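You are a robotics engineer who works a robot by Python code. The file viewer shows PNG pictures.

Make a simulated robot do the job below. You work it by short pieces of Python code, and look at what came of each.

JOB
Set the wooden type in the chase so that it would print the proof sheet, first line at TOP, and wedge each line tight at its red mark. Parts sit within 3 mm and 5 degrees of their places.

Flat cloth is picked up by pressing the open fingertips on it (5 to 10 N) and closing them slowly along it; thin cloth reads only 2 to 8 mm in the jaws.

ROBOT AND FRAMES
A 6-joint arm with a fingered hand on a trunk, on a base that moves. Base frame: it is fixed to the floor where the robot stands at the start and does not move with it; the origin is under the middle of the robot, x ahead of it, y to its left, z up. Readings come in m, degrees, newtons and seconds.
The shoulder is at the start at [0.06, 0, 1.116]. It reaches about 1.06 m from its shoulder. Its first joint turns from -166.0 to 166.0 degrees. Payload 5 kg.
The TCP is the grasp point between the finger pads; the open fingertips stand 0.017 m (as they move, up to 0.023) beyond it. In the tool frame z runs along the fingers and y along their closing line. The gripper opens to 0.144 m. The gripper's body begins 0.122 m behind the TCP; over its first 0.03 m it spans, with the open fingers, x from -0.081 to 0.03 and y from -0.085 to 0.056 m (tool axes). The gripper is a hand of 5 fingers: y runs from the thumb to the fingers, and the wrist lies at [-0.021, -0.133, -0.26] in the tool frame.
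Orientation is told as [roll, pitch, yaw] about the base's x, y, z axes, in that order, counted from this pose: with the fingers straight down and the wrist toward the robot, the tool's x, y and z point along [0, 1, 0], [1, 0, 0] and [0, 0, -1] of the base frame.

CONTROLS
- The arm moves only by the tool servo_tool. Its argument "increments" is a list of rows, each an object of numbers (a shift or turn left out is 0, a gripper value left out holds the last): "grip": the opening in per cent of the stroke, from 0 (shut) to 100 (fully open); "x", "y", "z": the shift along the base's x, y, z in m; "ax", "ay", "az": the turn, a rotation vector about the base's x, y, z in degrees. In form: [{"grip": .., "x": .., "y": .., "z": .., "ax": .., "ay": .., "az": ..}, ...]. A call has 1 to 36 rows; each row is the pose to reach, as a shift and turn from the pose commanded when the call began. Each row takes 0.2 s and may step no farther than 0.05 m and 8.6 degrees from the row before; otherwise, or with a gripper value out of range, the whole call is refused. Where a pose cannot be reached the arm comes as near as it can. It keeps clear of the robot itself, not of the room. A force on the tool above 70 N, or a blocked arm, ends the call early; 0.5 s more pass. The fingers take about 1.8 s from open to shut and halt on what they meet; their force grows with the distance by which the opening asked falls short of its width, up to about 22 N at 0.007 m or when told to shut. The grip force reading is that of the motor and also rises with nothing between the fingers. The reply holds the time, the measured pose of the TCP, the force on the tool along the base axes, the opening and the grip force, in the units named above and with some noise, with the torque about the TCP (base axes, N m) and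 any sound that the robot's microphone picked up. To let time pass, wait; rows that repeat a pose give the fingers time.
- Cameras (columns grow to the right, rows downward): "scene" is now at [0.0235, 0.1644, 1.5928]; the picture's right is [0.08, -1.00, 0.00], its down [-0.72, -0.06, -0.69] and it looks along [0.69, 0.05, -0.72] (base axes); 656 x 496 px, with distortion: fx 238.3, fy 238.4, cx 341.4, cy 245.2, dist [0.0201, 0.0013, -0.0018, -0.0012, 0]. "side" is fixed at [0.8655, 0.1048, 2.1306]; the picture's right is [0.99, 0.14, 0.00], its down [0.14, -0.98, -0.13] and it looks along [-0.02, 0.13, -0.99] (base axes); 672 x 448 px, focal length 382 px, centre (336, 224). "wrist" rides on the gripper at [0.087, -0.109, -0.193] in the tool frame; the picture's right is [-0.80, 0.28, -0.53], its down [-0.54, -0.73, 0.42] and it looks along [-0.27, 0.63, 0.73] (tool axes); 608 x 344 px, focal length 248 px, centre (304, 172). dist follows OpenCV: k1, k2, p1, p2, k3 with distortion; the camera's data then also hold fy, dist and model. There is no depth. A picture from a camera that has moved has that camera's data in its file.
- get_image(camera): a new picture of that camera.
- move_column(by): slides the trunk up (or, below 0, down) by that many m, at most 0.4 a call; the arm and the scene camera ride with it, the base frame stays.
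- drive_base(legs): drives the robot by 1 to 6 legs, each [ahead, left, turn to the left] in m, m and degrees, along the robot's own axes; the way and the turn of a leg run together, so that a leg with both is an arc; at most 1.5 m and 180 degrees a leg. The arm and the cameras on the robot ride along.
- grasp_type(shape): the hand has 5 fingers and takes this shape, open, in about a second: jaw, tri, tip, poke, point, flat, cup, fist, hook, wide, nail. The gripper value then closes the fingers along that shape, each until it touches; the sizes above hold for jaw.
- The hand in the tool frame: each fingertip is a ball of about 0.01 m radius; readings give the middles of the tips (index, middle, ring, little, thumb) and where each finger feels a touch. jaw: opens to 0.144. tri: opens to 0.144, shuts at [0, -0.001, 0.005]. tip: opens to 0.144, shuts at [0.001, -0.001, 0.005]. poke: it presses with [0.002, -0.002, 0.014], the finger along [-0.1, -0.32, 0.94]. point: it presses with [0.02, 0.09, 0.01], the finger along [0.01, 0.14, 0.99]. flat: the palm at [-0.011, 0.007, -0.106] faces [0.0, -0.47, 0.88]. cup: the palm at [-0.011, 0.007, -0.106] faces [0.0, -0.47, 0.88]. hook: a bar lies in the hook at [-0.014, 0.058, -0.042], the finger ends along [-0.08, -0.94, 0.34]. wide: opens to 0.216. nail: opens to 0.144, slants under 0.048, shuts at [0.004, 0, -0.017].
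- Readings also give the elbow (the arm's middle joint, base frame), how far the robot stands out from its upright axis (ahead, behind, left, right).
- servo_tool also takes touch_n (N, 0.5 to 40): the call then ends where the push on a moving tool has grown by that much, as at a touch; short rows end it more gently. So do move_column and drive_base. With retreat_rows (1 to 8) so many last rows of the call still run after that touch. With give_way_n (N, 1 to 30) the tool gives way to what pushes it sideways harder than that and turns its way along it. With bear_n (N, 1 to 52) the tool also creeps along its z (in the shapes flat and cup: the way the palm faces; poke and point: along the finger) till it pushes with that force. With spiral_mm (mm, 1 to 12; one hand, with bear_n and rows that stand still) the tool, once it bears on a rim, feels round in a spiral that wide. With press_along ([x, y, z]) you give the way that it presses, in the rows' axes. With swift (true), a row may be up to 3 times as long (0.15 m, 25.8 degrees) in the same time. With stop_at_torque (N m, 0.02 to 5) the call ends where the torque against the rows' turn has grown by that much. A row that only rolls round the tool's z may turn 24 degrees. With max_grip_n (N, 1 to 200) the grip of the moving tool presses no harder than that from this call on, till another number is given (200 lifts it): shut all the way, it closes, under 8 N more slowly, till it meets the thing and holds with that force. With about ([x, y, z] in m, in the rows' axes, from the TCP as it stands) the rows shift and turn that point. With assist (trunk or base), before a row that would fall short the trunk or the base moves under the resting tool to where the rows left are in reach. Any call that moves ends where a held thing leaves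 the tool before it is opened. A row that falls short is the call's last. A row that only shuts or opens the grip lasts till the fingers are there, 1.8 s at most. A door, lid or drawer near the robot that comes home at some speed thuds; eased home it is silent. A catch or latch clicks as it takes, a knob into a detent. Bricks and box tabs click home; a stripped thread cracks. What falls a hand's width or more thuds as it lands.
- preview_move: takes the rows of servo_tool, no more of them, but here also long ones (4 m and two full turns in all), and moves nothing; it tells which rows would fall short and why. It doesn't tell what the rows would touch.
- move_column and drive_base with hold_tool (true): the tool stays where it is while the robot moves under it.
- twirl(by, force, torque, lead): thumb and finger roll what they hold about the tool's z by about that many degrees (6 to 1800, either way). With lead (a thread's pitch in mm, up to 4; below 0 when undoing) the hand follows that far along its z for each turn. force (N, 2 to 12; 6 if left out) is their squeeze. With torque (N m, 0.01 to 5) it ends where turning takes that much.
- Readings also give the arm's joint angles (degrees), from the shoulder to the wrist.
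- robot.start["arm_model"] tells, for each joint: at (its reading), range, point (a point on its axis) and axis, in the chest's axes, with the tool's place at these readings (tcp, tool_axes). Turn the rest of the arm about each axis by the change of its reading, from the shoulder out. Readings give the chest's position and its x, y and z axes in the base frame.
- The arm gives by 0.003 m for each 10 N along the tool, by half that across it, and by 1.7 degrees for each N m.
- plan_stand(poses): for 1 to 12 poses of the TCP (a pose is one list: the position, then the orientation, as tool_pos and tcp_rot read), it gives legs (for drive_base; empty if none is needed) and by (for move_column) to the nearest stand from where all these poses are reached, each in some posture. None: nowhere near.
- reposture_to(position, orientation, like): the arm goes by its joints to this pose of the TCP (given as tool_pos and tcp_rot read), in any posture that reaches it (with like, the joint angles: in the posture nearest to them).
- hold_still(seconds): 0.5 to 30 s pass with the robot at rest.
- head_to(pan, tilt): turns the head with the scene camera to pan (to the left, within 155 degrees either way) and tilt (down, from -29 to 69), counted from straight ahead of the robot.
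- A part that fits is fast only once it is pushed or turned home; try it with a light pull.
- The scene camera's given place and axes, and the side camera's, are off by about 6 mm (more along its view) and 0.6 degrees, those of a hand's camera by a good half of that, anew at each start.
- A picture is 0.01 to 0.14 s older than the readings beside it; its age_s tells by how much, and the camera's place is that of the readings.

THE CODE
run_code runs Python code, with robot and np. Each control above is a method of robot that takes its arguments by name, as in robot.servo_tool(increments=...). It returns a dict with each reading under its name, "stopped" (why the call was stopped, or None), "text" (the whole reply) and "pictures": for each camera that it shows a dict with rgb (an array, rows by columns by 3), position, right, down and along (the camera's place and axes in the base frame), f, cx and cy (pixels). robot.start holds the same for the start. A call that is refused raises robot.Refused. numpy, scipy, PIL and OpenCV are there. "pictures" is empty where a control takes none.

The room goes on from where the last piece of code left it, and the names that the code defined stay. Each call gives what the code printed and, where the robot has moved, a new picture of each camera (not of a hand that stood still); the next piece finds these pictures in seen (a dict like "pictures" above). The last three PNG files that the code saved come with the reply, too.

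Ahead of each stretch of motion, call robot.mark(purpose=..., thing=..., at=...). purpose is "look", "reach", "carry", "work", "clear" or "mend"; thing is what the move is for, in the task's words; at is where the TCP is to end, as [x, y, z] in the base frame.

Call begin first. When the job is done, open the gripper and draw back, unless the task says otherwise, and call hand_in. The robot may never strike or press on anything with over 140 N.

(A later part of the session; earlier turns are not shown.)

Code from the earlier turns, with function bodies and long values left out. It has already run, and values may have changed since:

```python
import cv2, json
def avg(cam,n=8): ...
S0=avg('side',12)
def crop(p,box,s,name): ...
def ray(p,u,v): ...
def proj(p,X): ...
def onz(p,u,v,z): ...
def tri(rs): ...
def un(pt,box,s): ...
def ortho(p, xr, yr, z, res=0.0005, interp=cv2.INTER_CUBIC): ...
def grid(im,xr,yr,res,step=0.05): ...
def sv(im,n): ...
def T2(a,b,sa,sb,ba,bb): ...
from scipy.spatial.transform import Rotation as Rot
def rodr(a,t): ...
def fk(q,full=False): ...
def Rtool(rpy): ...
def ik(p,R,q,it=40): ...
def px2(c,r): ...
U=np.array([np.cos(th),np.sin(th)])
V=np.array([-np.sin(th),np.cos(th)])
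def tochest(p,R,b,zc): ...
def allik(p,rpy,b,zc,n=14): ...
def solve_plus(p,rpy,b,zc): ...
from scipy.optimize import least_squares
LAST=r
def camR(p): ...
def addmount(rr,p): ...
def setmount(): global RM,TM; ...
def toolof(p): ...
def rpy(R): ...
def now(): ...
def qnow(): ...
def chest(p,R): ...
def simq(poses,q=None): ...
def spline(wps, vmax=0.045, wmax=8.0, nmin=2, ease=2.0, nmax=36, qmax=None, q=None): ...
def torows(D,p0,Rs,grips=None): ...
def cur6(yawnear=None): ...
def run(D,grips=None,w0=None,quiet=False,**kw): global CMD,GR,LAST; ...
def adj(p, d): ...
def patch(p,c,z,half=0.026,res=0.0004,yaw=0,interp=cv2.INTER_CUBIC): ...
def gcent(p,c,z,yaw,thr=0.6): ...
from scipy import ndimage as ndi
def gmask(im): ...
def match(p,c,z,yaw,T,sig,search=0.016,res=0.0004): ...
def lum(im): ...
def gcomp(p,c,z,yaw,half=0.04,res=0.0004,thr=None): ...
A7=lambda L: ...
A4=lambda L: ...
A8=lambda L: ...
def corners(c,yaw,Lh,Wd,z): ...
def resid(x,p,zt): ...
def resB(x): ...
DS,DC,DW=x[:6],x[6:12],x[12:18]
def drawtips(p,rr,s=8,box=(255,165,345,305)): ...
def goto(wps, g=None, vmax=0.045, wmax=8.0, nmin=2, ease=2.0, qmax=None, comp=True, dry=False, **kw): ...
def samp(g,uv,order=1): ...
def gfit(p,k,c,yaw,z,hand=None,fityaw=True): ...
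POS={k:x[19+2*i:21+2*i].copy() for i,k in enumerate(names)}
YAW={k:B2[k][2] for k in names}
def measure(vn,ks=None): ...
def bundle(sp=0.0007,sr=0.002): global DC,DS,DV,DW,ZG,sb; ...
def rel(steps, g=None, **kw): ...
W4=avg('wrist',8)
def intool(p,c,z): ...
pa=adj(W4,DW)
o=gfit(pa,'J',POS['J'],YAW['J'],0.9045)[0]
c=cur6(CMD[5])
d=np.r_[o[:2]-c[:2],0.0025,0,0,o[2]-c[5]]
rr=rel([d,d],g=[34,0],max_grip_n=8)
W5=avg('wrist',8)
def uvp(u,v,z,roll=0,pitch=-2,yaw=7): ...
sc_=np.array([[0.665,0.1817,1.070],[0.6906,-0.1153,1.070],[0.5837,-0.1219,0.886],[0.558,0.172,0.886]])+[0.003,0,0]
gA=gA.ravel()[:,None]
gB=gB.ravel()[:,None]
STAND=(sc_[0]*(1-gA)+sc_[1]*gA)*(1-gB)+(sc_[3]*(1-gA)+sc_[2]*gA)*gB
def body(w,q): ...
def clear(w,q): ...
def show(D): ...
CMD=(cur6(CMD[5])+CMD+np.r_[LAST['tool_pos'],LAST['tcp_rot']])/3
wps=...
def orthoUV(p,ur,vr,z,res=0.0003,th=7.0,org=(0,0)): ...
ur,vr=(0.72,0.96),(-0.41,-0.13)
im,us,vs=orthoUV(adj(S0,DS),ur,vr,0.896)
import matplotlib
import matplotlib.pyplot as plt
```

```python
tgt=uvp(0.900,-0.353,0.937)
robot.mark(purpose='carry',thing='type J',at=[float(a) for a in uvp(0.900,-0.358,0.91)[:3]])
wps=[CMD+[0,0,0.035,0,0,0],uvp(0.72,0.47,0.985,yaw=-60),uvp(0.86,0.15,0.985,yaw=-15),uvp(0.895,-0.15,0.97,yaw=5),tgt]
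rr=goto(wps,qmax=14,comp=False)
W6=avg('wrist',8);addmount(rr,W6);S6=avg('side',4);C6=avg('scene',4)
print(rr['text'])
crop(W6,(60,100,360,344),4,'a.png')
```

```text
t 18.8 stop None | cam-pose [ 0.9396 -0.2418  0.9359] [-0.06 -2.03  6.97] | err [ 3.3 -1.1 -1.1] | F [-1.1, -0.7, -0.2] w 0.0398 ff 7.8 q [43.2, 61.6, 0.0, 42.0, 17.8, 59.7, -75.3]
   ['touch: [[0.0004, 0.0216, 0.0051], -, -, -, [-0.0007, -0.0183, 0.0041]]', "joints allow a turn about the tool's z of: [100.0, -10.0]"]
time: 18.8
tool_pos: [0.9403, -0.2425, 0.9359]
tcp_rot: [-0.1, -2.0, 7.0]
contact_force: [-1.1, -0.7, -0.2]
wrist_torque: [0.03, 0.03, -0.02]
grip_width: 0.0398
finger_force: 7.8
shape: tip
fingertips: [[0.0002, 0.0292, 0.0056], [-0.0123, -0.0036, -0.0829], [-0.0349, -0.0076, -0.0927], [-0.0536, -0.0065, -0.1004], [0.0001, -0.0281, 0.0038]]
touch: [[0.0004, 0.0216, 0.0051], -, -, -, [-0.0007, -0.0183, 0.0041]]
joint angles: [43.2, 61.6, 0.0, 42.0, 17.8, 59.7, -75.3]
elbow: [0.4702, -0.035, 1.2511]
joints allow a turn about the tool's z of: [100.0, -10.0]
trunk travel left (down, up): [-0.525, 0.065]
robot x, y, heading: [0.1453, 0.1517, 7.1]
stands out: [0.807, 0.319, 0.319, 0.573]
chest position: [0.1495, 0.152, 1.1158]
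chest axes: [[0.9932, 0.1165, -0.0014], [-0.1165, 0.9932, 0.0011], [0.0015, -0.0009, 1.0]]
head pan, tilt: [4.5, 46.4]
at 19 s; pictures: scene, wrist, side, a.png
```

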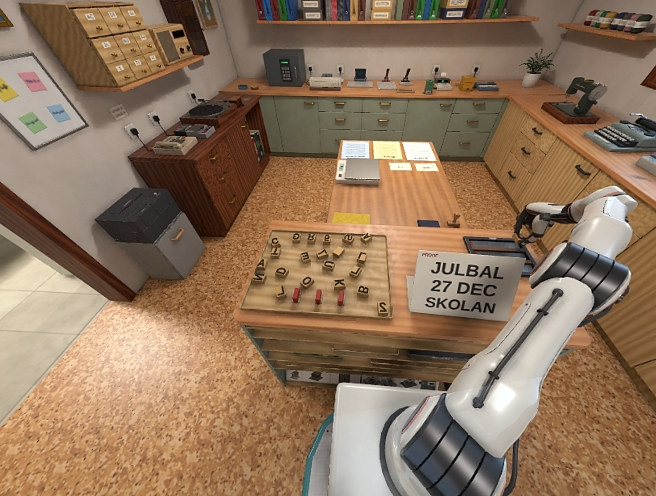

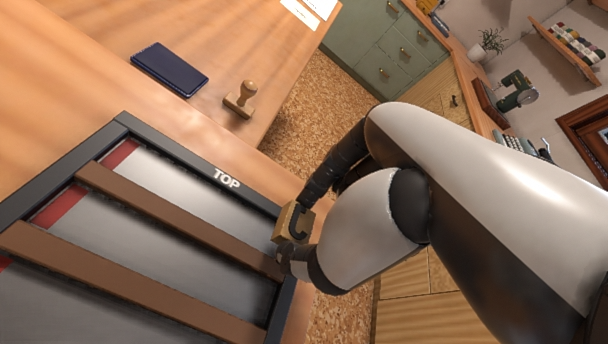

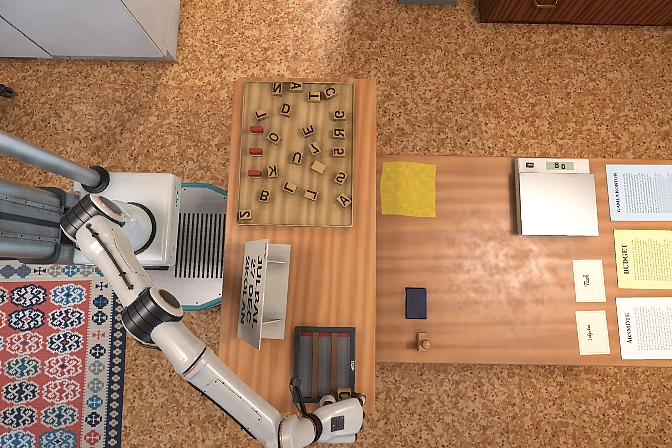

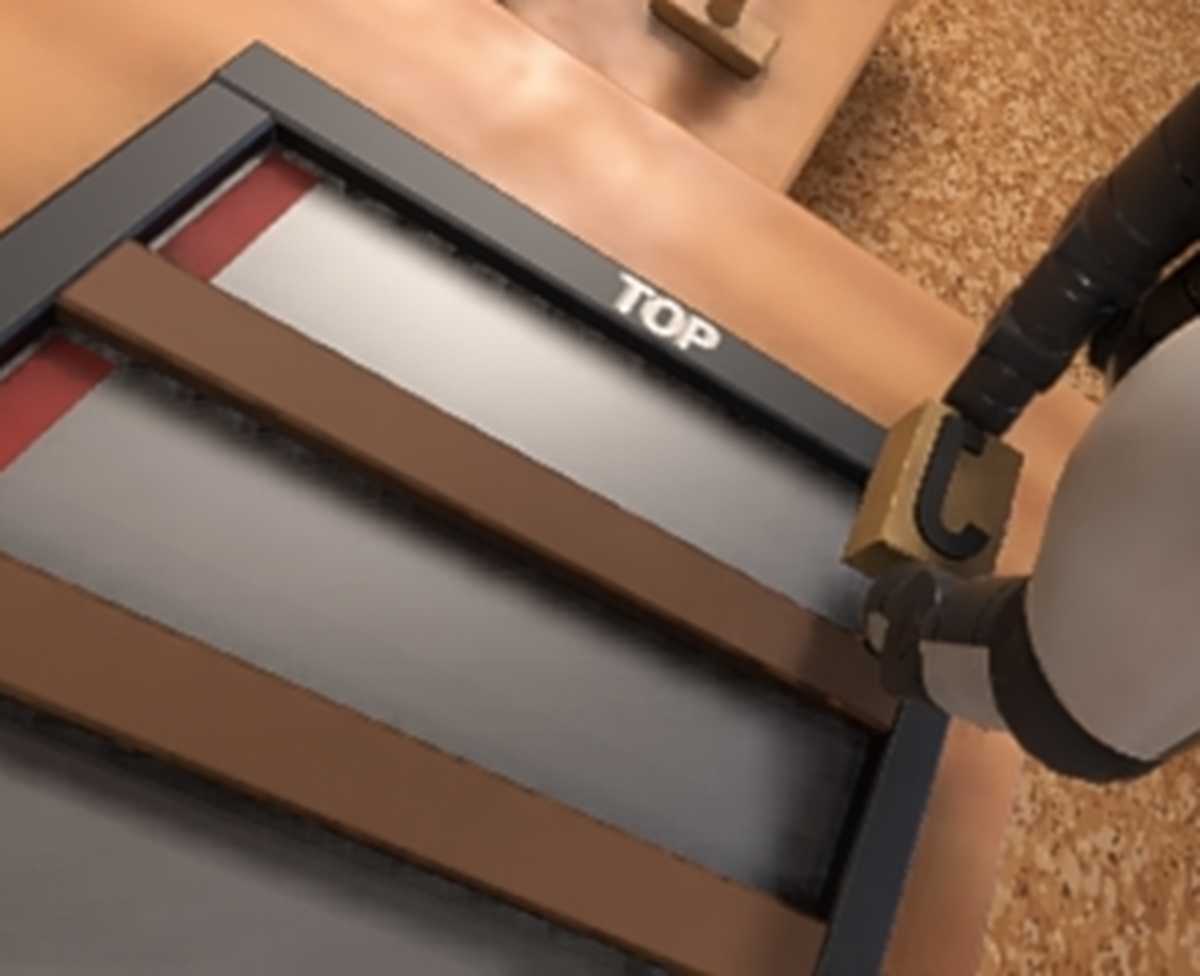

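```python
def se3(t,rv):
    T=np.eye(4);T[:3,:3]=Rot.from_rotvec(rv).as_matrix();T[:3,3]=t;return T
def camT(p):
    T=np.eye(4);T[:3,:3]=camR(p);T[:3,3]=p['position'];return T
FW,CXW,CYW=248.2,304-0.0,172-0.0
def pc(T,X):  # T: object in camera
    c=X@T[:3,:3].T+T[:3,3];return np.c_[c[:,0]/c[:,2]*FW+CXW,c[:,1]/c[:,2]*FW+CYW]
def handmask(extra=True):
    m=np.zeros((344,608),np.uint8)
    cv2.fillPoly(m,[np.array([(292,200),(312,168),(335,138),(362,112),(380,98),(608,98),(608,344),(400,344),(345,298),(325,298),(305,282),(276,276),(272,250),(282,238),(312,241),(316,215),(308,211)])],1)
    return m
HM=handmask()
DIM=dict(cw=.042,sw=.016,Ln=.195,fw=.016,hf=.009,hs=.008)
def chase_edges(d):
    cw,sw,Ln,fw,hf,hs=[d[k] for k in('cw','sw','Ln','fw','hf','hs')];P=cw+sw;a0=cw/2;a3=-2*P-cw/2
    E=[((a0+fw,-fw,hf),(a0+fw,Ln+fw,hf),'of'),((a0+fw,Ln+fw,hf),(a3-fw,Ln+fw,hf),'ol'),((a0+fw,-fw,hf),(a3-fw,-fw,hf),'or'),
       ((a0,0,hf),(a0,Ln,hf),'if')]
    for i in(0,1):
        a=-a0-i*P;E+=[((a,0,hs),(a,Ln,hs),'sf%d'%i),((a-sw,0,hs),(a-sw,Ln,hs),'sn%d'%i),((a,Ln,hs),(a-sw,Ln,hs),'sl%d'%i),((a,0,hs),(a-sw,0,hs),'sr%d'%i)]
    for i in range(3):
        a=a0-i*P;E+=[((a,0,hf),(a-cw,0,hf),'ir%d'%i),((a,Ln,hf),(a-cw,Ln,hf),'il%d'%i)]
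    E+=[((a3,0,hf),(a3,Ln,hf),'in'),((a3-fw,-fw,hf),(a3-fw,Ln+fw,hf),'on')]
    return E
def epts(E,step=0.003,trim=0.0015,ns=None):
    X=[];Dv=[];I=[]
    for i,(a,b_,n) in enumerate(E):
        a=np.array(a,float);b_=np.array(b_,float);L=np.linalg.norm(b_-a);k=ns[i] if ns else max(2,int(L/step))
        t=np.linspace(trim/L,1-trim/L,k)[:,None];X.append(a+(b_-a)*t);Dv.append(np.tile((b_-a)/L,(k,1)));I+= [i]*k
    return np.vstack(X),np.vstack(Dv),np.array(I)
def findedges(g,T,X,Dv,rng_,mask=None,ming=3.0,along=1.5):
    uv=pc(T,X);tn=pc(T,X+Dv*1e-4)-uv;tn/=np.linalg.norm(tn,axis=1)[:,None];n=np.c_[-tn[:,1],tn[:,0]]
    s=np.arange(-rng_-1,rng_+1.01,0.25);pr=0
    for t in(-along,0,along):
        pts=uv[:,None]+n[:,None]*s[None,:,None]+tn[:,None]*t
        pr=pr+ndi.map_coordinates(g,[pts[...,1],pts[...,0]],order=1,mode='nearest')/3
    gr=np.abs(ndi.gaussian_filter1d(pr,1.6,axis=1,order=1))*4
    gw=gr*np.exp(-0.5*(s/(rng_*1.0))**2);gw[:,:4]=0;gw[:,-4:]=0
    j=gw.argmax(1);ii=np.arange(len(j))
    for _ in range(3): j=np.clip(j+np.where(gr[ii,j+1]>gr[ii,j],1,np.where(gr[ii,j-1]>gr[ii,j],-1,0)),2,len(s)-3)
    a,b_,c=gr[ii,j-1],gr[ii,j],gr[ii,j+1];off=s[j]+0.25*np.clip(0.5*(a-c)/(a-2*b_+c-1e-9),-1,1)
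    ok=(b_>ming)&(np.abs(off)<=rng_)&(uv[:,0]>3)&(uv[:,0]<604)&(uv[:,1]>3)&(uv[:,1]<340)&((X@T[2,:3]+T[2,3])>0.05)
    if mask is not None: ok&=samp(mask.astype(float),uv)<0.1
    return uv+n*off[:,None],n,ok,b_
def overlay(p,items,box,s):
    x0,y0,x1,y1=box
    im=cv2.resize(np.ascontiguousarray(p['rgb'][y0:y1,x0:x1]),None,fx=s,fy=s,interpolation=cv2.INTER_LANCZOS4)
    for T,E,col in items:
        X,_,_=epts(E,0.0015,0.0001);X=X[(X@T[2,:3]+T[2,3])>0.05]
        for q in (pc(T,X)-[x0-.5,y0-.5])*s-.5:
            if -5<q[0]<im.shape[1]+5 and -5<q[1]<im.shape[0]+5: cv2.circle(im,(int(round(q[0])),int(round(q[1]))),1 if s>5 else 0,col,-1)
    return im
pa=adj(W6,DW);TCh=se3(np.r_[0.900*U-0.374*V,0.886],[0,0,np.radians(7)])
T0=np.linalg.inv(camT(pa))@TCh
ck=[((257,42),lambda d:(d['cw']/2+d['fw'],d['Ln']+d['fw'],d['hf'])),((275,117),lambda d:(d['cw']/2,d['Ln'],d['hf'])),((133,240),lambda d:(-d['cw']/2,d['Ln'],d['hs'])),
((57,298),lambda d:(-d['cw']/2-d['sw'],d['Ln'],d['hs'])),((893,735),lambda d:(-d['cw']/2-d['sw'],0,d['hs'])),((828,925),lambda d:(-1.5*d['cw']-d['sw'],0,d['hs']))]
Xc=np.array([f(DIM) for _,f in ck]);uc=np.array([un(a,(60,100),4) for a,_ in ck])
s=least_squares(lambda x:(pc(T0@se3(x[:3],[0,0,x[3]]),Xc)-uc).ravel(),np.zeros(4));print(s.x,s.fun)
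T1=T0@se3(s.x[:3],[0,0,s.x[3]])
sv(overlay(W6,[(T1,chase_edges(DIM),(0,255,0))],(0,100,330,344),4),'a.png')
```

```text
[-0.0009 -0.0017  0.0002 -0.0062] [ 0.8923 -1.2771  0.7729  0.0849 -1.4408  0.8679  0.3474  0.4945 -0.5736 -0.7245  0.1082  0.2487]
at 19 s; pictures: a.png
```

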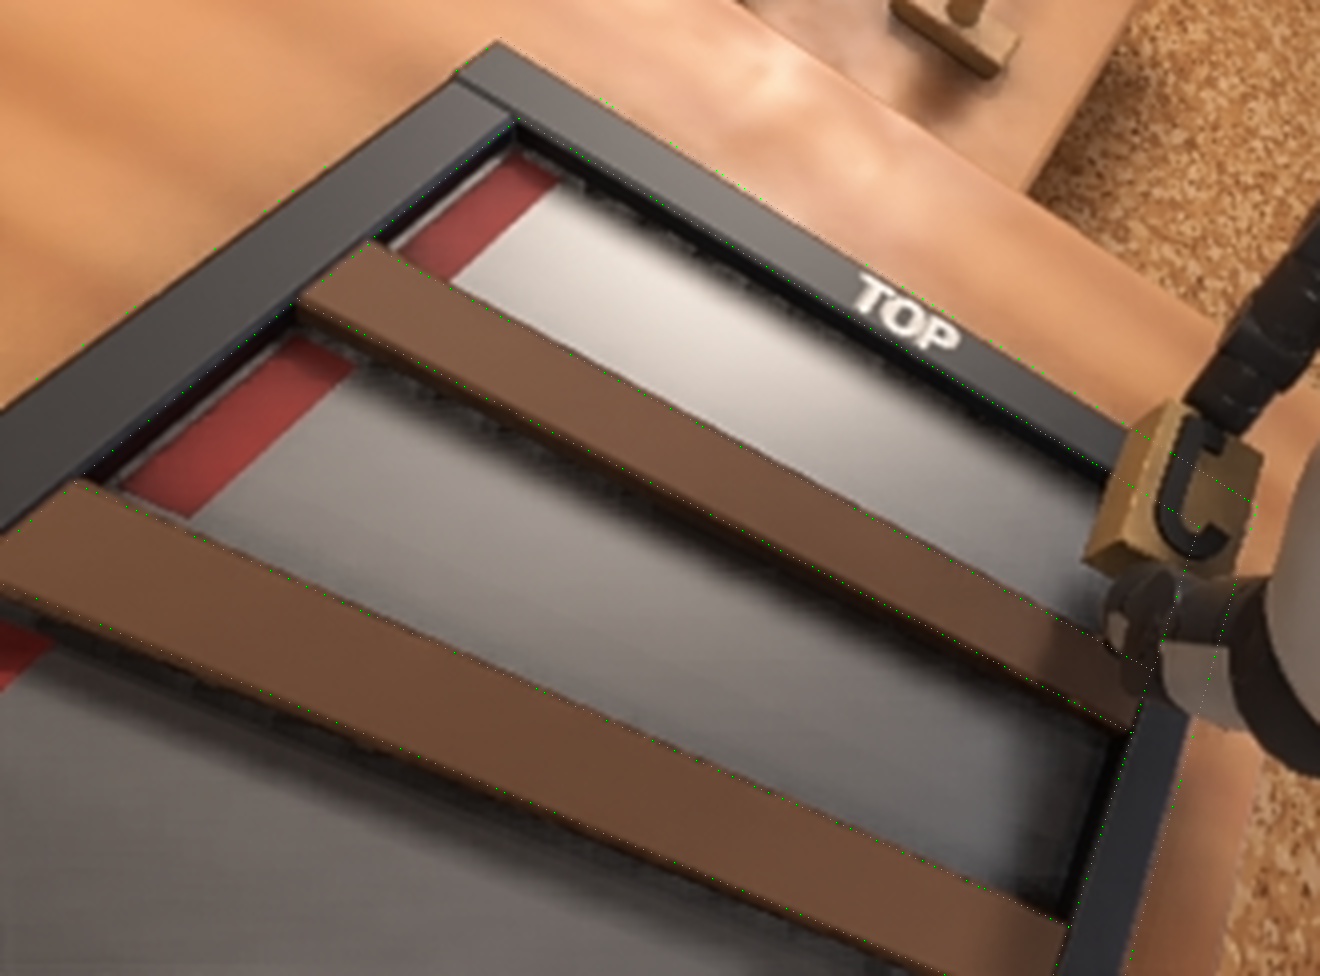

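```python
def box_edges(L,Wd,H,T):
    # box with origin in the middle of its foot; only edges seen from the camera
    cam=np.linalg.inv(T)[:3,3];h=np.array([L/2,Wd/2]);E=[]
    vis={('x',1):cam[0]>h[0],('x',-1):cam[0]<-h[0],('y',1):cam[1]>h[1],('y',-1):cam[1]<-h[1]}
    for s_ in(1,-1):
        E.append(((s_*h[0],-h[1],H),(s_*h[0],h[1],H),'tx%d'%s_));E.append(((-h[0],s_*h[1],H),(h[0],s_*h[1],H),'ty%d'%s_))
        if vis['x',s_]:E.append(((s_*h[0],-h[1],0),(s_*h[0],h[1],0),'bx%d'%s_))
        if vis['y',s_]:E.append(((-h[0],s_*h[1],0),(h[0],s_*h[1],0),'by%d'%s_))
        for t in(1,-1):
            if vis['x',s_] or vis['y',t]:E.append(((s_*h[0],t*h[1],0),(s_*h[0],t*h[1],H),'v%d%d'%(s_,t)))
    return E
def boxmask(T,L=.04,Wd=.03,H=.0195,grow=2,m=None):
    X=np.array([[a*L/2,b_*Wd/2,z] for a in(1,-1) for b_ in(1,-1) for z in(0,H)])
    mm=np.zeros((344,608),np.uint8)
    if (X@T[2,:3]+T[2,3]).min()>0.03:
        cv2.fillConvexPoly(mm,cv2.convexHull(np.round(pc(T,X)).astype(np.int32)),1);mm=cv2.dilate(mm,np.ones((2*grow+1,)*2,np.uint8))
    return mm if m is None else (m|mm)
def glum(p): return 40*np.log(lum(p['rgb'])+20)
def fit_chase(p,T,mask,free=(),d=None,prior=None,verbose=True,skip=()):
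    d=dict(d or DIM);g=glum(p);d0=dict(d)
    for rng_ in(3,2,1.5,1.2):
        E=chase_edges(d);X,Dv,I=epts(E);ns=[(I==i).sum() for i in range(len(E))]
        q,n,ok,gr=findedges(g,T,X,Dv,rng_,mask,ming=1.5)
        for i,e in enumerate(E):
            if e[2] in skip: ok&=I!=i
        def f(x):
            dd=dict(d);
            for k,v in zip(free,x[6:]): dd[k]=d[k]+v
            if 'sw' in free or 'cw' in free: dd['sw']=d0['cw']+d0['sw']-dd['cw']
            XX=epts(chase_edges(dd),ns=ns)[0] if free else X
            TT=T@se3(x[:3],x[3:6]);r_=((pc(TT,XX)-q)*n).sum(1)[ok]/0.3
            if prior is not None:
                e=np.linalg.inv(prior)@TT;r_=np.r_[r_,Rot.from_matrix(e[:3,:3]).as_rotvec()/0.002]
            return r_
        s=least_squares(f,np.zeros(6+len(free)),loss='cauchy',x_scale=1e-3);T=T@se3(s.x[:3],s.x[3:6])
        for k,v in zip(free,s.x[6:]): d[k]+=v
        if 'cw' in free: d['sw']=d0['cw']+d0['sw']-d['cw']
    r_=s.fun[:ok.sum()]*.3
    if verbose: print({E[i][2]:(int((I[ok]==i).sum()),round(float(np.median(r_[I[ok]==i])),2)) for i in set(I[ok])})
    return T,d,np.median(np.abs(r_))
def Ttool_cam():  # tool in the (corrected) camera
    T=np.eye(4);T[:3,:3]=RM;T[:3,3]=TM;return np.linalg.inv(T@se3(DW[:3],DW[3:]))
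def Tblock_tool(roll=0,pitch=-2,dz=0.0205):
    R=Rtool([roll,pitch,0]).T;T=np.eye(4);T[:3,:3]=R;T[:3,3]=R@np.array([0.0008,0,-dz]);return T
TB0=Ttool_cam()@Tblock_tool()
Tc6,d6,e=fit_chase(W6,T1,boxmask(TB0,m=HM),free=('cw','Ln','fw','hf'))
print(d6,e);Tw=camT(pa)@Tc6;print(Tw[:3,3],Tw[:2,3]@U,Tw[:2,3]@V,Rot.from_matrix(Tw[:3,:3]).as_euler('xyz',degrees=True))
sv(overlay(W6,[(Tc6,chase_edges(d6),(0,255,0))],(0,100,330,344),4),'a.png')
sv(overlay(W6,[(TB0,box_edges(.04,.03,.018,TB0),(0,255,0))],(255,185,330,260),14),'b.png')
crop(W6,(85,120,160,200),14,'c.png')
```

```text
{'of': (55, -0.03), 'ol': (36, -0.07), 'or': (17, -0.12), 'if': (54, 0.06), 'sf0': (58, 0.06), 'sn0': (49, -0.18), 'sl0': (5, 0.23), 'sr0': (1, -0.19), 'sf1': (60, -0.03), 'sn1': (53, 0.09), 'sl1': (3, 0.24), 'sr1': (2, 0.05), 'il0': (13, 0.0), 'ir1': (12, 0.82), 'il1': (13, -0.05)}
{'cw': np.float64(0.04155560041474394), 'sw': np.float64(0.016444399585256064), 'Ln': np.float64(0.19340578717618614), 'fw': np.float64(0.015797706084564652), 'hf': np.float64(0.006394417738599387), 'hs': 0.008} 0.12603571934577723
[ 0.938  -0.2617  0.8886] 0.8991507411530668 -0.3740551147498353 [-0.2613  0.3182  6.589 ]
at 19 s; pictures: a.png, b.png, c.png
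```

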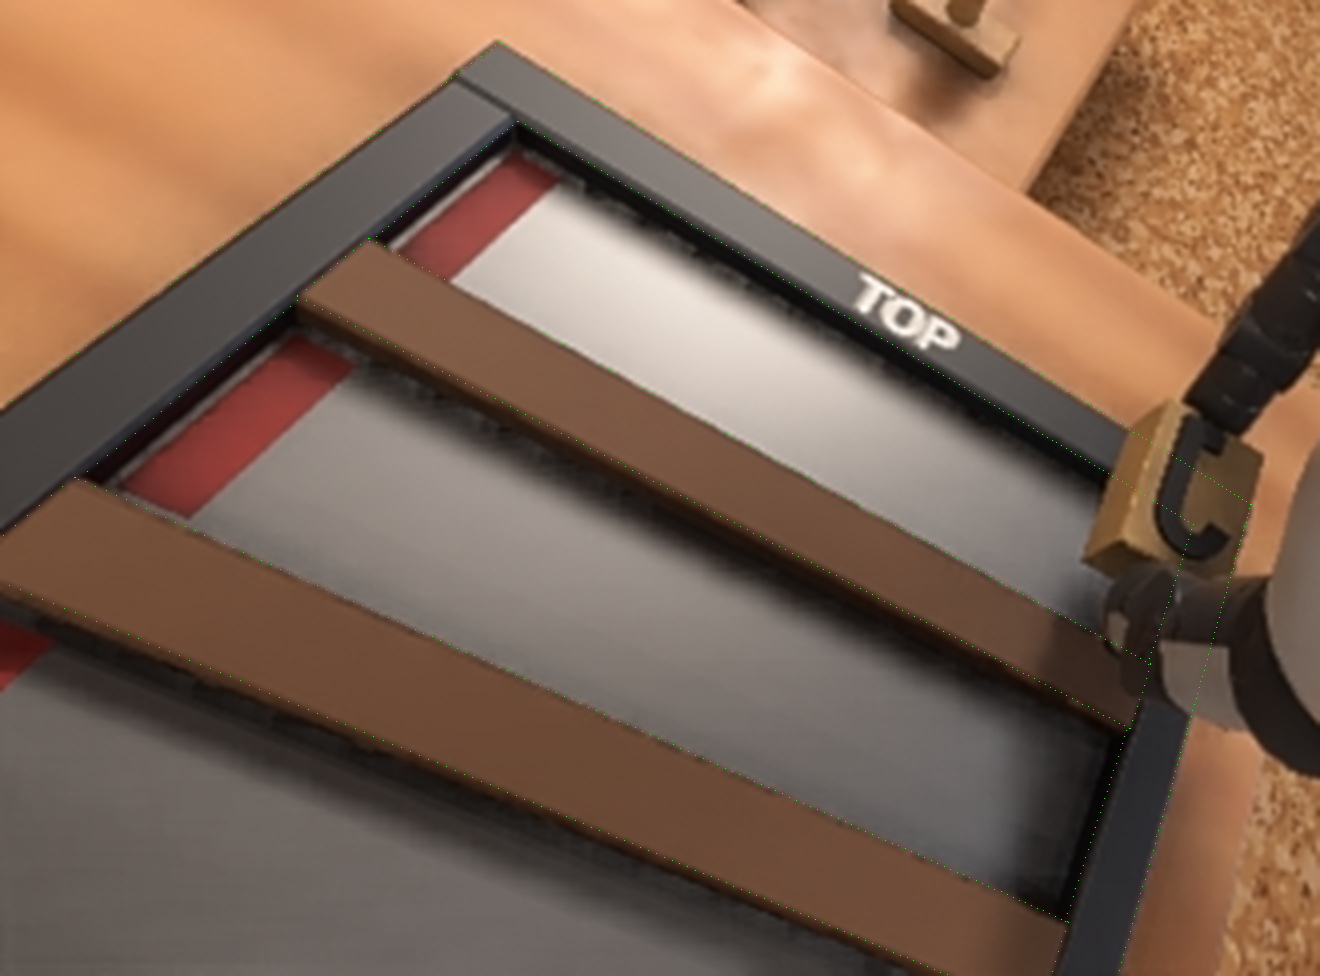

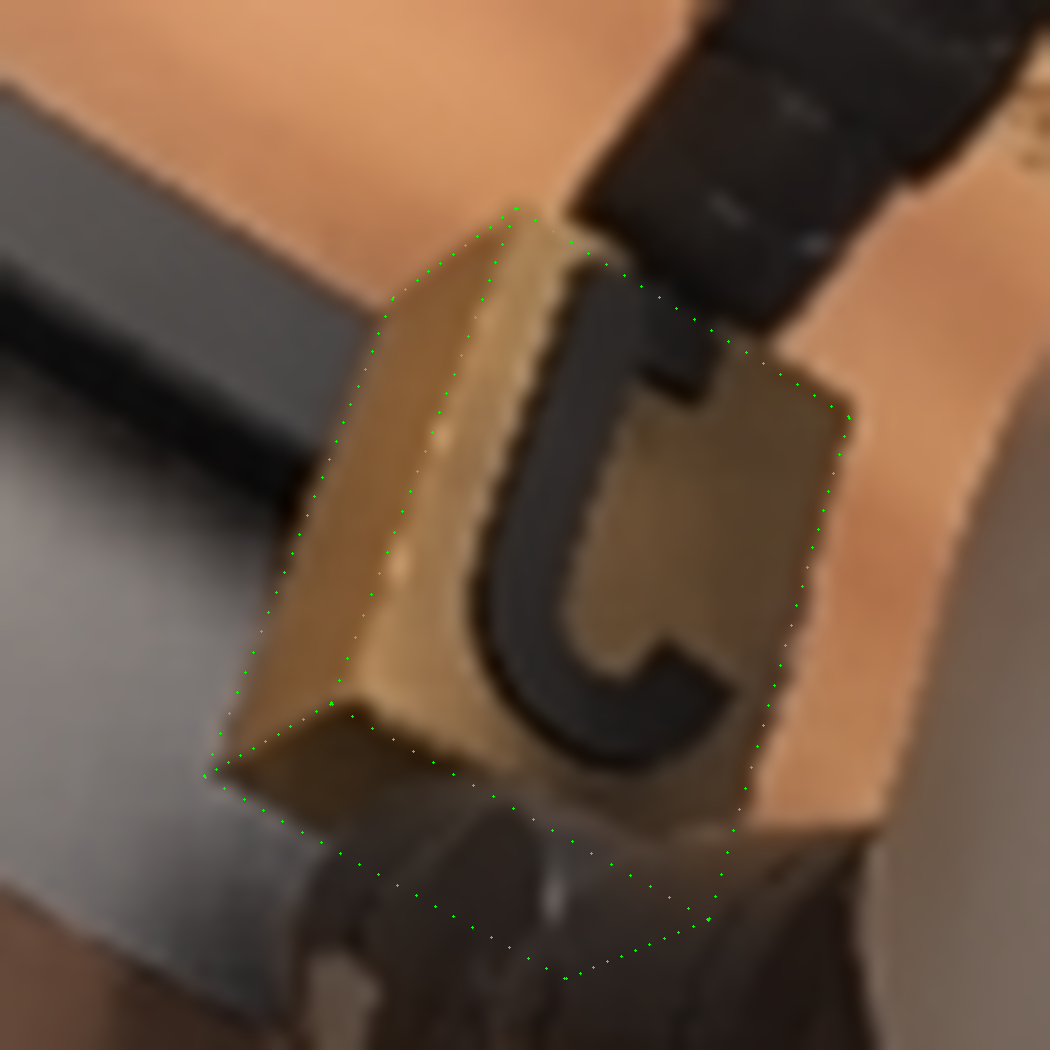

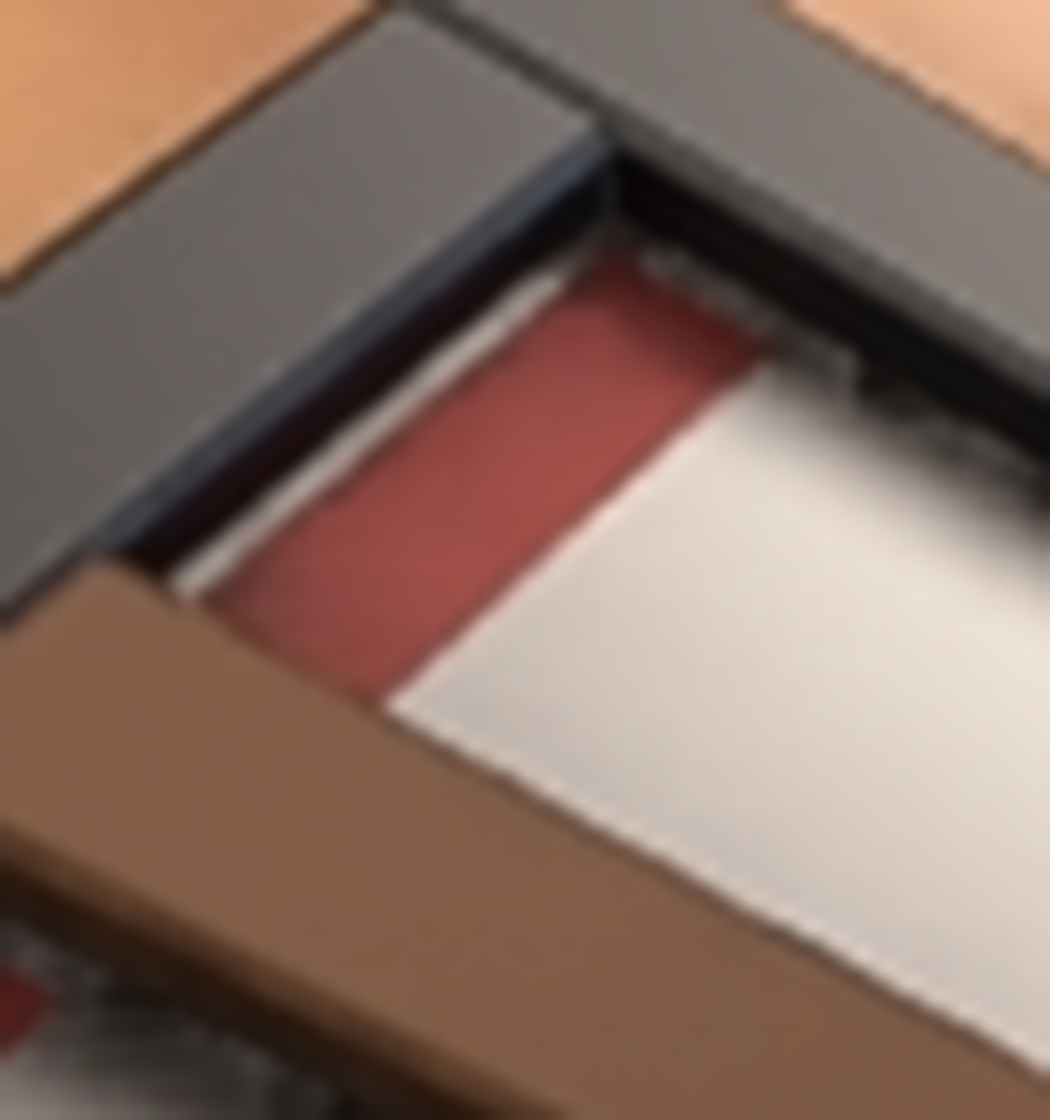

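```python
def back(T,uv,z):
    Ti=np.linalg.inv(T);o=Ti[:3,3];d=Ti[:3,:3]@np.array([(uv[0]-CXW)/FW,(uv[1]-CYW)/FW,1]);return o+d*(z-o[2])/d[2]
for z in(0,-0.001,0.001,0.002):
    print(z,[np.round(back(Tc6,un(q,(85,120),14),z)[:2]*1e3,1).tolist() for q in[(603,235),(165,578),(560,272),(612,250),(775,352),(385,705),(205,600),(1045,490)]],
      [np.round(back(Tc6,un(q,(60,100),4),z)[:2]*1e3,1).tolist() for q in[(60,335),(113,368),(812,905),(868,740)]])
def fit_box(p,T,dims=(.04,.03,.018),mask=None,sig=(.002,.002,.0007,.05,.02,.04),skip=(),verbose=False,rngs=(2.5,1.5,1.2),ming=1.0,freed=False):
    g=glum(p);T0=T.copy();dims=np.array(dims);C=se3([0,0,dims[2]-.003],[0,0,0]);Ci=np.linalg.inv(C)
    dark=cv2.dilate((lum(p['rgb'])<48).astype(np.uint8),np.ones((3,3),np.uint8))
    x=np.zeros(9)
    mk=lambda x:T0@C@se3(x[:3],x[3:6])@Ci
    for rng_ in rngs:
        T=mk(x);E=box_edges(*(dims+x[6:]),T);X,Dv,I=epts(E,0.0015,0.002);ns=[(I==i).sum() for i in range(len(E))]
        q,n,ok,gr=findedges(g,T,X,Dv,rng_,mask,ming=ming,along=1.0)
        for i,e in enumerate(E):
            if e[2] in skip: ok&=I!=i
        def f(x):
            XX=X*((dims+x[6:])/(dims+xs[6:]))
            return np.r_[((pc(mk(x),XX)-q)*n).sum(1)[ok]/0.5,x[:6]/np.array(sig),x[6:]/(0.002 if freed else 1e-6)]
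        xs=x.copy();s=least_squares(f,x,loss='cauchy',x_scale=[1e-3]*3+[1e-2]*3+[1e-3]*3);x=s.x
    r_=s.fun[:ok.sum()]*.5
    if verbose: print({E[i][2]:(int((I[ok]==i).sum()),round(float(np.median(r_[I[ok]==i])),2)) for i in set(I[ok])},x[6:])
    return mk(x),np.median(np.abs(r_))
FM=np.zeros((344,608),np.uint8)
cv2.fillPoly(FM,[np.array([(293,200),(312,168),(335,138),(380,98),(608,98),(608,344),(276,344),(272,250),(279,241),(288,238),(302,241),(318,241),(320,215),(311,211),(305,210),(296,205)])],1)
Tb6,e=fit_box(W6,TB0,mask=FM,verbose=True,freed=True);print(e)
Tb6,e=fit_box(W6,TB0,mask=FM,verbose=True)
def dsc(T): return np.round(T[:3,3]*1e3,2),np.round(Rot.from_matrix(T[:3,:3]).as_euler('xyz',degrees=True),2)
print('vs nominal',dsc(np.linalg.inv(TB0)@Tb6));print('in chase',dsc(np.linalg.inv(Tc6)@Tb6))
sv(overlay(W6,[(Tb6,box_edges(.04,.03,.018,Tb6),(0,255,0))],(255,185,330,260),14),'b.png')
```

```text
0 [[17.7, 192.2], [-16.9, 193.2], [13.8, 192.2], [17.1, 191.1], [16.7, 179.7], [-17.3, 179.7], [-16.9, 190.8], [18.1, 161.5]] [[-40.8, 190.7], [-41.8, 179.8], [-75.9, 1.2], [-39.4, 1.0]]
-0.001 [[18.3, 192.6], [-16.5, 193.6], [14.3, 192.5], [17.7, 191.5], [17.3, 180.0], [-16.9, 180.0], [-16.5, 191.2], [18.7, 161.8]] [[-40.5, 191.0], [-41.5, 180.1], [-75.7, 0.8], [-39.1, 0.6]]
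0.001 [[17.2, 191.8], [-17.3, 192.8], [13.3, 191.8], [16.6, 190.8], [16.2, 179.4], [-17.7, 179.4], [-17.3, 190.4], [17.6, 161.3]] [[-41.1, 190.3], [-42.1, 179.5], [-76.1, 1.7], [-39.7, 1.4]]
0.002 [[16.6, 191.5], [-17.7, 192.4], [12.7, 191.4], [16.0, 190.4], [15.6, 179.1], [-18.1, 179.1], [-17.7, 190.1], [17.0, 161.0]] [[-41.4, 189.9], [-42.4, 179.2], [-76.2, 2.1], [-40.0, 1.9]]
{'tx1': (1, -0.33), 'ty1': (26, 0.0), 'by1': (26, -0.01), 'v11': (12, -0.03), 'tx-1': (4, -0.03), 'ty-1': (20, 0.03), 'bx-1': (4, -0.11), 'v-11': (12, -0.16)} [-0.0008  0.0001  0.001 ]
0.10472493531511301
{'tx1': (1, -0.47), 'ty1': (25, 0.06), 'by1': (26, 0.12), 'v11': (12, -0.15), 'tx-1': (4, -0.13), 'ty-1': (20, -0.07), 'bx-1': (5, -0.12), 'v-11': (12, -0.18)} [-0.  0.  0.]
vs nominal (array([-0.62,  0.58,  1.77]), array([0.58, 0.81, 0.39]))
in chase (array([ 3.91, 20.05, 28.69]), array([0.78, 0.45, 0.77]))
at 19 s; pictures: b.png
```

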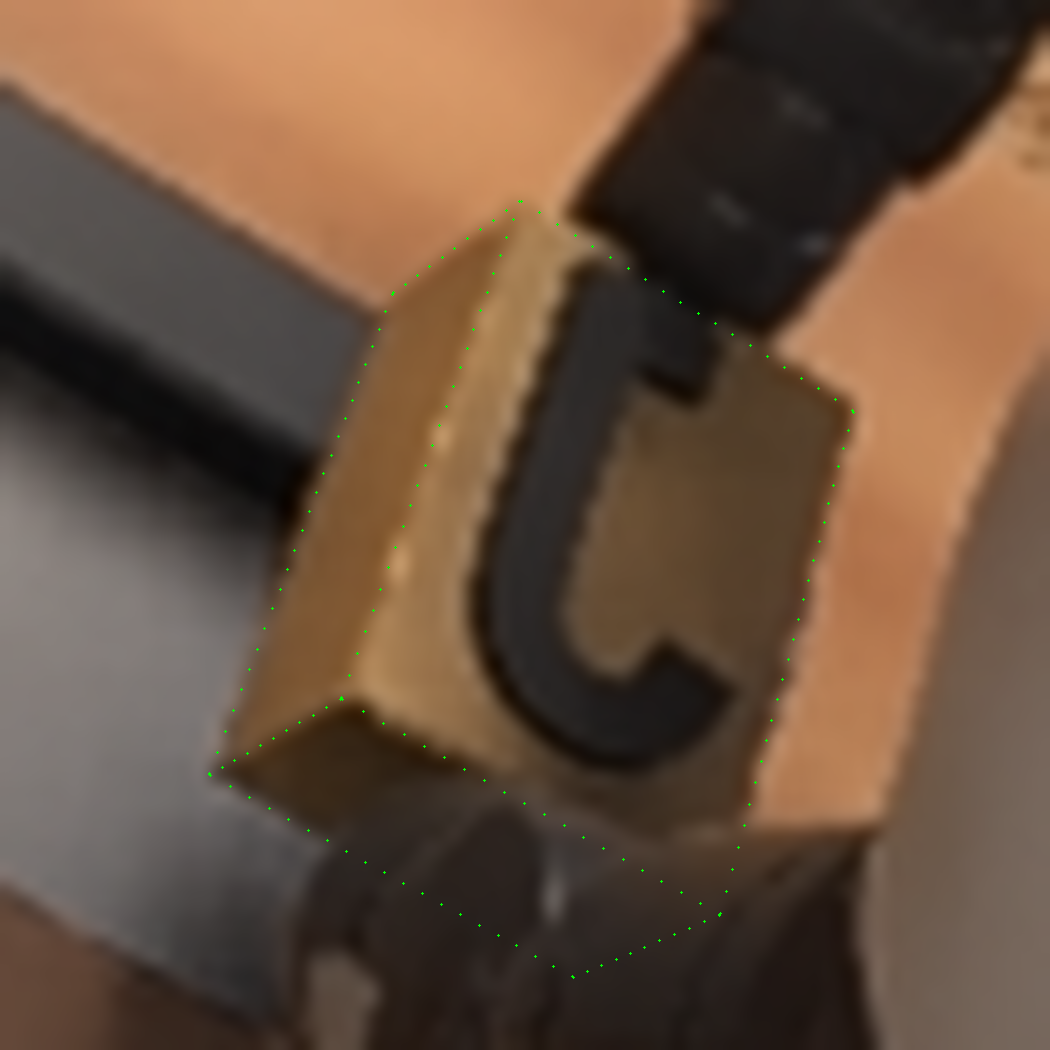

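```python
DIM=dict(d6)
def w6T(w):
    T=np.eye(4);T[:3,:3]=Rtool(w[3:]);T[:3,3]=w[:3];return T
def T6w(T,yn):
    a=rpy(T[:3,:3]);a[2]+=360*np.round((yn-a[2])/360);return np.r_[T[:3,3],a]
def target(Tc,Tb,goal,base=None):
    # commanded pose that brings the held thing (Tb, in camera) to goal (4x4 in the frame Tc, in camera)
    base=CMD if base is None else base
    Tt=Ttool_cam();M=np.linalg.inv(Tt)@(Tc@goal@np.linalg.inv(Tb))@Tt
    return T6w(w6T(base)@M,base[5])
t=target(Tc6,Tb6,se3([0,0.017,0.0125],[0,0,0]));print(t-CMD)
t[3:5]=CMD[3:5]+0.5*(t[3:5]-CMD[3:5])
def goal_keep_tilt(Tc,Tb,abz,k=0.5,yaw=0):
    e=Rot.from_matrix((np.linalg.inv(Tc)@Tb)[:3,:3]).as_euler('xyz')
    G=np.eye(4);G[:3,:3]=Rot.from_euler('xyz',[e[0]*(1-k),e[1]*(1-k),yaw]).as_matrix();G[:3,3]=abz;return G
t=target(Tc6,Tb6,goal_keep_tilt(Tc6,Tb6,[0,0.017,0.0125]));print(t-CMD)
rr=goto([t],comp=False,vmax=0.012)
W7=avg('wrist',8);addmount(rr,W7)
def guessC(p): return np.linalg.inv(camT(adj(p,DW)))@TCW
TCW=camT(adj(W6,DW))@Tc6
Tc7,_,e=fit_chase(W7,guessC(W7),boxmask(Tb6,m=HM));Tb7,e2=fit_box(W7,TB0,mask=FM,verbose=True)
print(e,e2,'in chase',dsc(np.linalg.inv(Tc7)@Tb7),dsc(np.linalg.inv(Tc7)@Tb6),'chase in world',dsc(camT(adj(W7,DW))@Tc7))
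sv(overlay(W7,[(Tb7,box_edges(.04,.03,.018,Tb7),(0,255,0)),(Tc7,chase_edges(DIM),(0,255,255))],(240,180,340,290),10),'b.png')
```

```text
[-0.0038 -0.0033 -0.0162 -0.7824 -0.4574 -0.7319]
[-0.0037 -0.0034 -0.0162 -0.3935 -0.2301 -0.7518]
t 20.1 stop None | cam-pose [ 0.9345 -0.2442  0.9198] [-0.53 -1.98  6.57] | err [ 1.9 -0.1 -1.1] | F [-0.2, -0.6, 0.5] w 0.0398 ff 7.9 q [43.4, 61.0, 0.0, 45.1, 19.6, 56.7, -76.1]
   ['touch: [[-0.0002, 0.021, 0.0048], -, -, -, [0.0006, -0.0189, 0.004]]', "joints allow a turn about the tool's z of: [30.0, -10.0]"]
{'of': (60, -0.04), 'ol': (34, -0.09), 'or': (16, -0.17), 'if': (53, 0.06), 'sf0': (53, 0.15), 'sn0': (53, -0.41), 'sl0': (5, 0.18), 'sf1': (61, 0.01), 'sn1': (57, 0.03), 'sl1': (2, 0.22), 'sr1': (4, -0.0), 'il0': (13, 0.01), 'ir1': (6, 0.6), 'il1': (13, -0.09)}
{'ty1': (26, 0.04), 'by1': (26, 0.05), 'v11': (12, -0.11), 'tx-1': (4, -0.0), 'ty-1': (19, -0.22), 'bx-1': (4, -0.15), 'v-11': (12, -0.03)} [-0.  0.  0.]
0.1395202645789495 0.1258110672407819 in chase (array([-2.82, 18.69, 17.05]), array([-0.21,  0.23,  0.61])) (array([-1.12, 17.4 , 13.4 ]), array([0.23, 0.43, 0.26])) chase in world (array([ 937.67, -261.  ,  887.69]), array([-0.17,  0.4 ,  6.68]))
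at 20 s; pictures: scene, wrist, side, b.png
```

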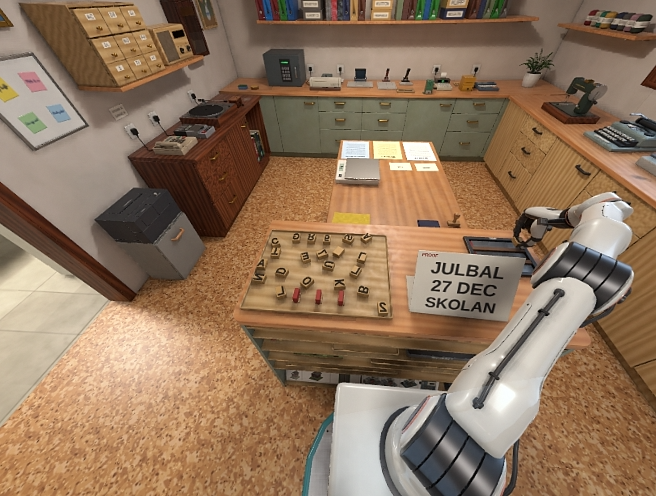

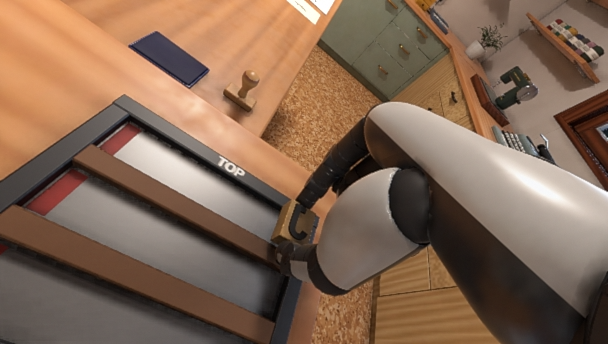

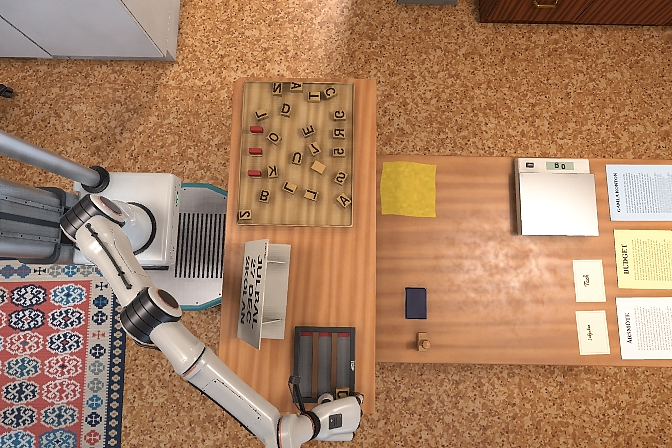

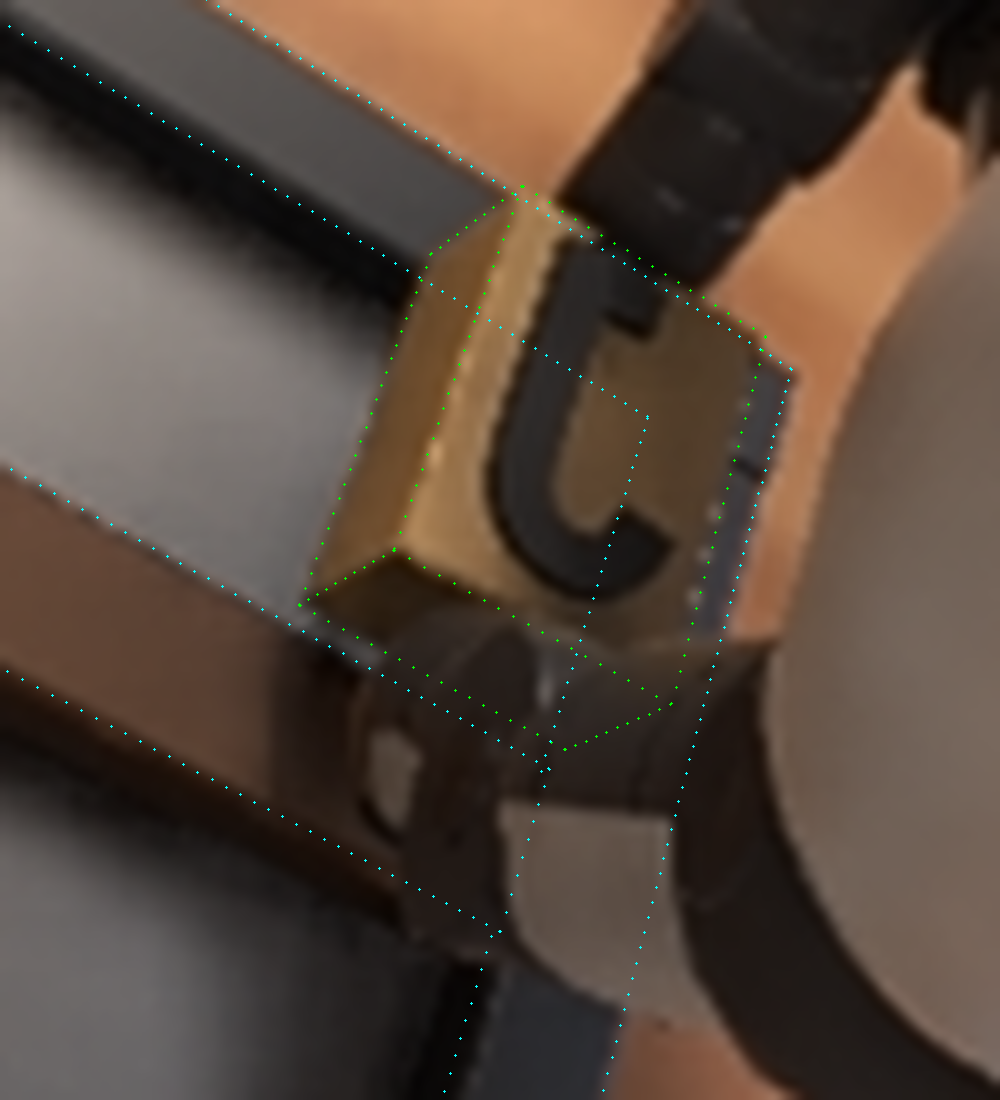

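```python
def dvec(a=0,b=0,z=0,yaw=0):
    th=np.radians(6.65);return np.array([a*np.cos(th)-b*np.sin(th),a*np.sin(th)+b*np.cos(th),z,0,0,yaw])
Cb=CMD.copy()
rr=rel([dvec(0.0006,-0.0005,-z,-0.3) for z in(.002,.004,.0055,.007,.0085,.010,.0115)],touch_n=2.0)
print(rr['text'])
W8=avg('wrist',8);addmount(rr,W8)
TBn=Ttool_cam()@Tblock_tool(dz=0.0195)
SG=(.001,.002,1e-5,.05,.02,.04)
Tc8,_,e=fit_chase(W8,guessC(W8),boxmask(Tb6,m=HM));Tb8,e2=fit_box(W8,TBn,mask=FM,sig=SG,verbose=True)
print(e,e2,'in chase',dsc(np.linalg.inv(Tc8)@Tb8),'vs nominal',dsc(np.linalg.inv(TBn)@Tb8),'chase in world',dsc(camT(adj(W8,DW))@Tc8))
sv(overlay(W8,[(Tb8,box_edges(.04,.03,.018,Tb8),(0,255,0)),(Tc8,chase_edges(DIM),(0,255,255))],(240,180,340,290),10),'b.png')
```

```text
t 21.7 stop stopped in row 6: the force on the tool changed by as much as was asked; the commanded pose now lies on the row's line, as far along as the tool got | cam-pose [ 0.9348 -0.2441  0.9141] [-0.4  -1.97  6.06] | err [1.5 0.4 4.7] | F [0.5, 0.2, -0.6] w 0.0397 ff 8.1 q [43.4, 61.1, 0.0, 45.8, 20.0, 55.7, -75.7]
   ['touch: [[0.0, 0.0207, 0.0047], -, -, -, [0.001, -0.019, 0.0046]]', "joints allow a turn about the tool's z of: [30.0, -10.0]", "stopped in row 6: the force on the tool changed by as much as was asked; the commanded pose now lies on the row's line, as far along as the tool got"]
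time: 21.7
tool_pos: [0.9343, -0.2461, 0.9128]
tcp_rot: [-0.6, -1.9, 6.0]
contact_force: [0.5, 0.2, -0.6]
wrist_torque: [0.0, -0.02, 0.0]
grip_width: 0.0397
finger_force: 8.1
shape: tip
fingertips: [[0.0002, 0.0292, 0.0056], [-0.0123, -0.0036, -0.0829], [-0.0349, -0.0076, -0.0927], [-0.0536, -0.0065, -0.1004], [0.0002, -0.0283, 0.0039]]
touch: [[0.0, 0.0207, 0.0047], -, -, -, [0.001, -0.019, 0.0046]]
joint angles: [43.4, 61.1, 0.0, 45.8, 20.0, 55.7, -75.7]
elbow: [0.4692, -0.0377, 1.2519]
joints allow a turn about the tool's z of: [30.0, -10.0]
trunk travel left (down, up): [-0.525, 0.065]
robot x, y, heading: [0.1453, 0.1517, 7.1]
stands out: [0.801, 0.319, 0.319, 0.575]
chest position: [0.1496, 0.1519, 1.1157]
chest axes: [[0.9932, 0.1165, -0.0014], [-0.1165, 0.9932, 0.0012], [0.0016, -0.001, 1.0]]
head pan, tilt: [4.5, 46.4]
stopped in row 6: the force on the tool changed by as much as was asked; the commanded pose now lies on the row's line, as far along as the tool got
{'of': (58, -0.04), 'ol': (32, -0.06), 'or': (15, -0.06), 'if': (52, 0.06), 'sf0': (52, 0.15), 'sn0': (52, -0.32), 'sl0': (5, 0.18), 'sf1': (60, 0.02), 'sn1': (57, 0.03), 'sl1': (1, 0.41), 'sr1': (4, -0.03), 'il0': (13, 0.04), 'ir1': (9, 0.86), 'il1': (13, -0.08)}
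{'ty1': (26, 0.02), 'by1': (26, 0.12), 'v11': (12, 0.05), 'tx-1': (4, -0.21), 'ty-1': (19, -0.67), 'bx-1': (4, 0.41), 'v-11': (12, -0.05)} [0. 0. 0.]
0.1350093094748352 0.19193276307513196 in chase (array([-0.57, 17.08,  6.88]), array([ 0.71, -0.21,  0.57])) vs nominal (array([0.52, 0.36, 0.  ]), array([1.01, 0.1 , 1.2 ])) chase in world (array([ 938.54, -260.65,  887.7 ]), array([-0.11,  0.35,  6.68]))
at 22 s; pictures: scene, wrist, side, b.png
```

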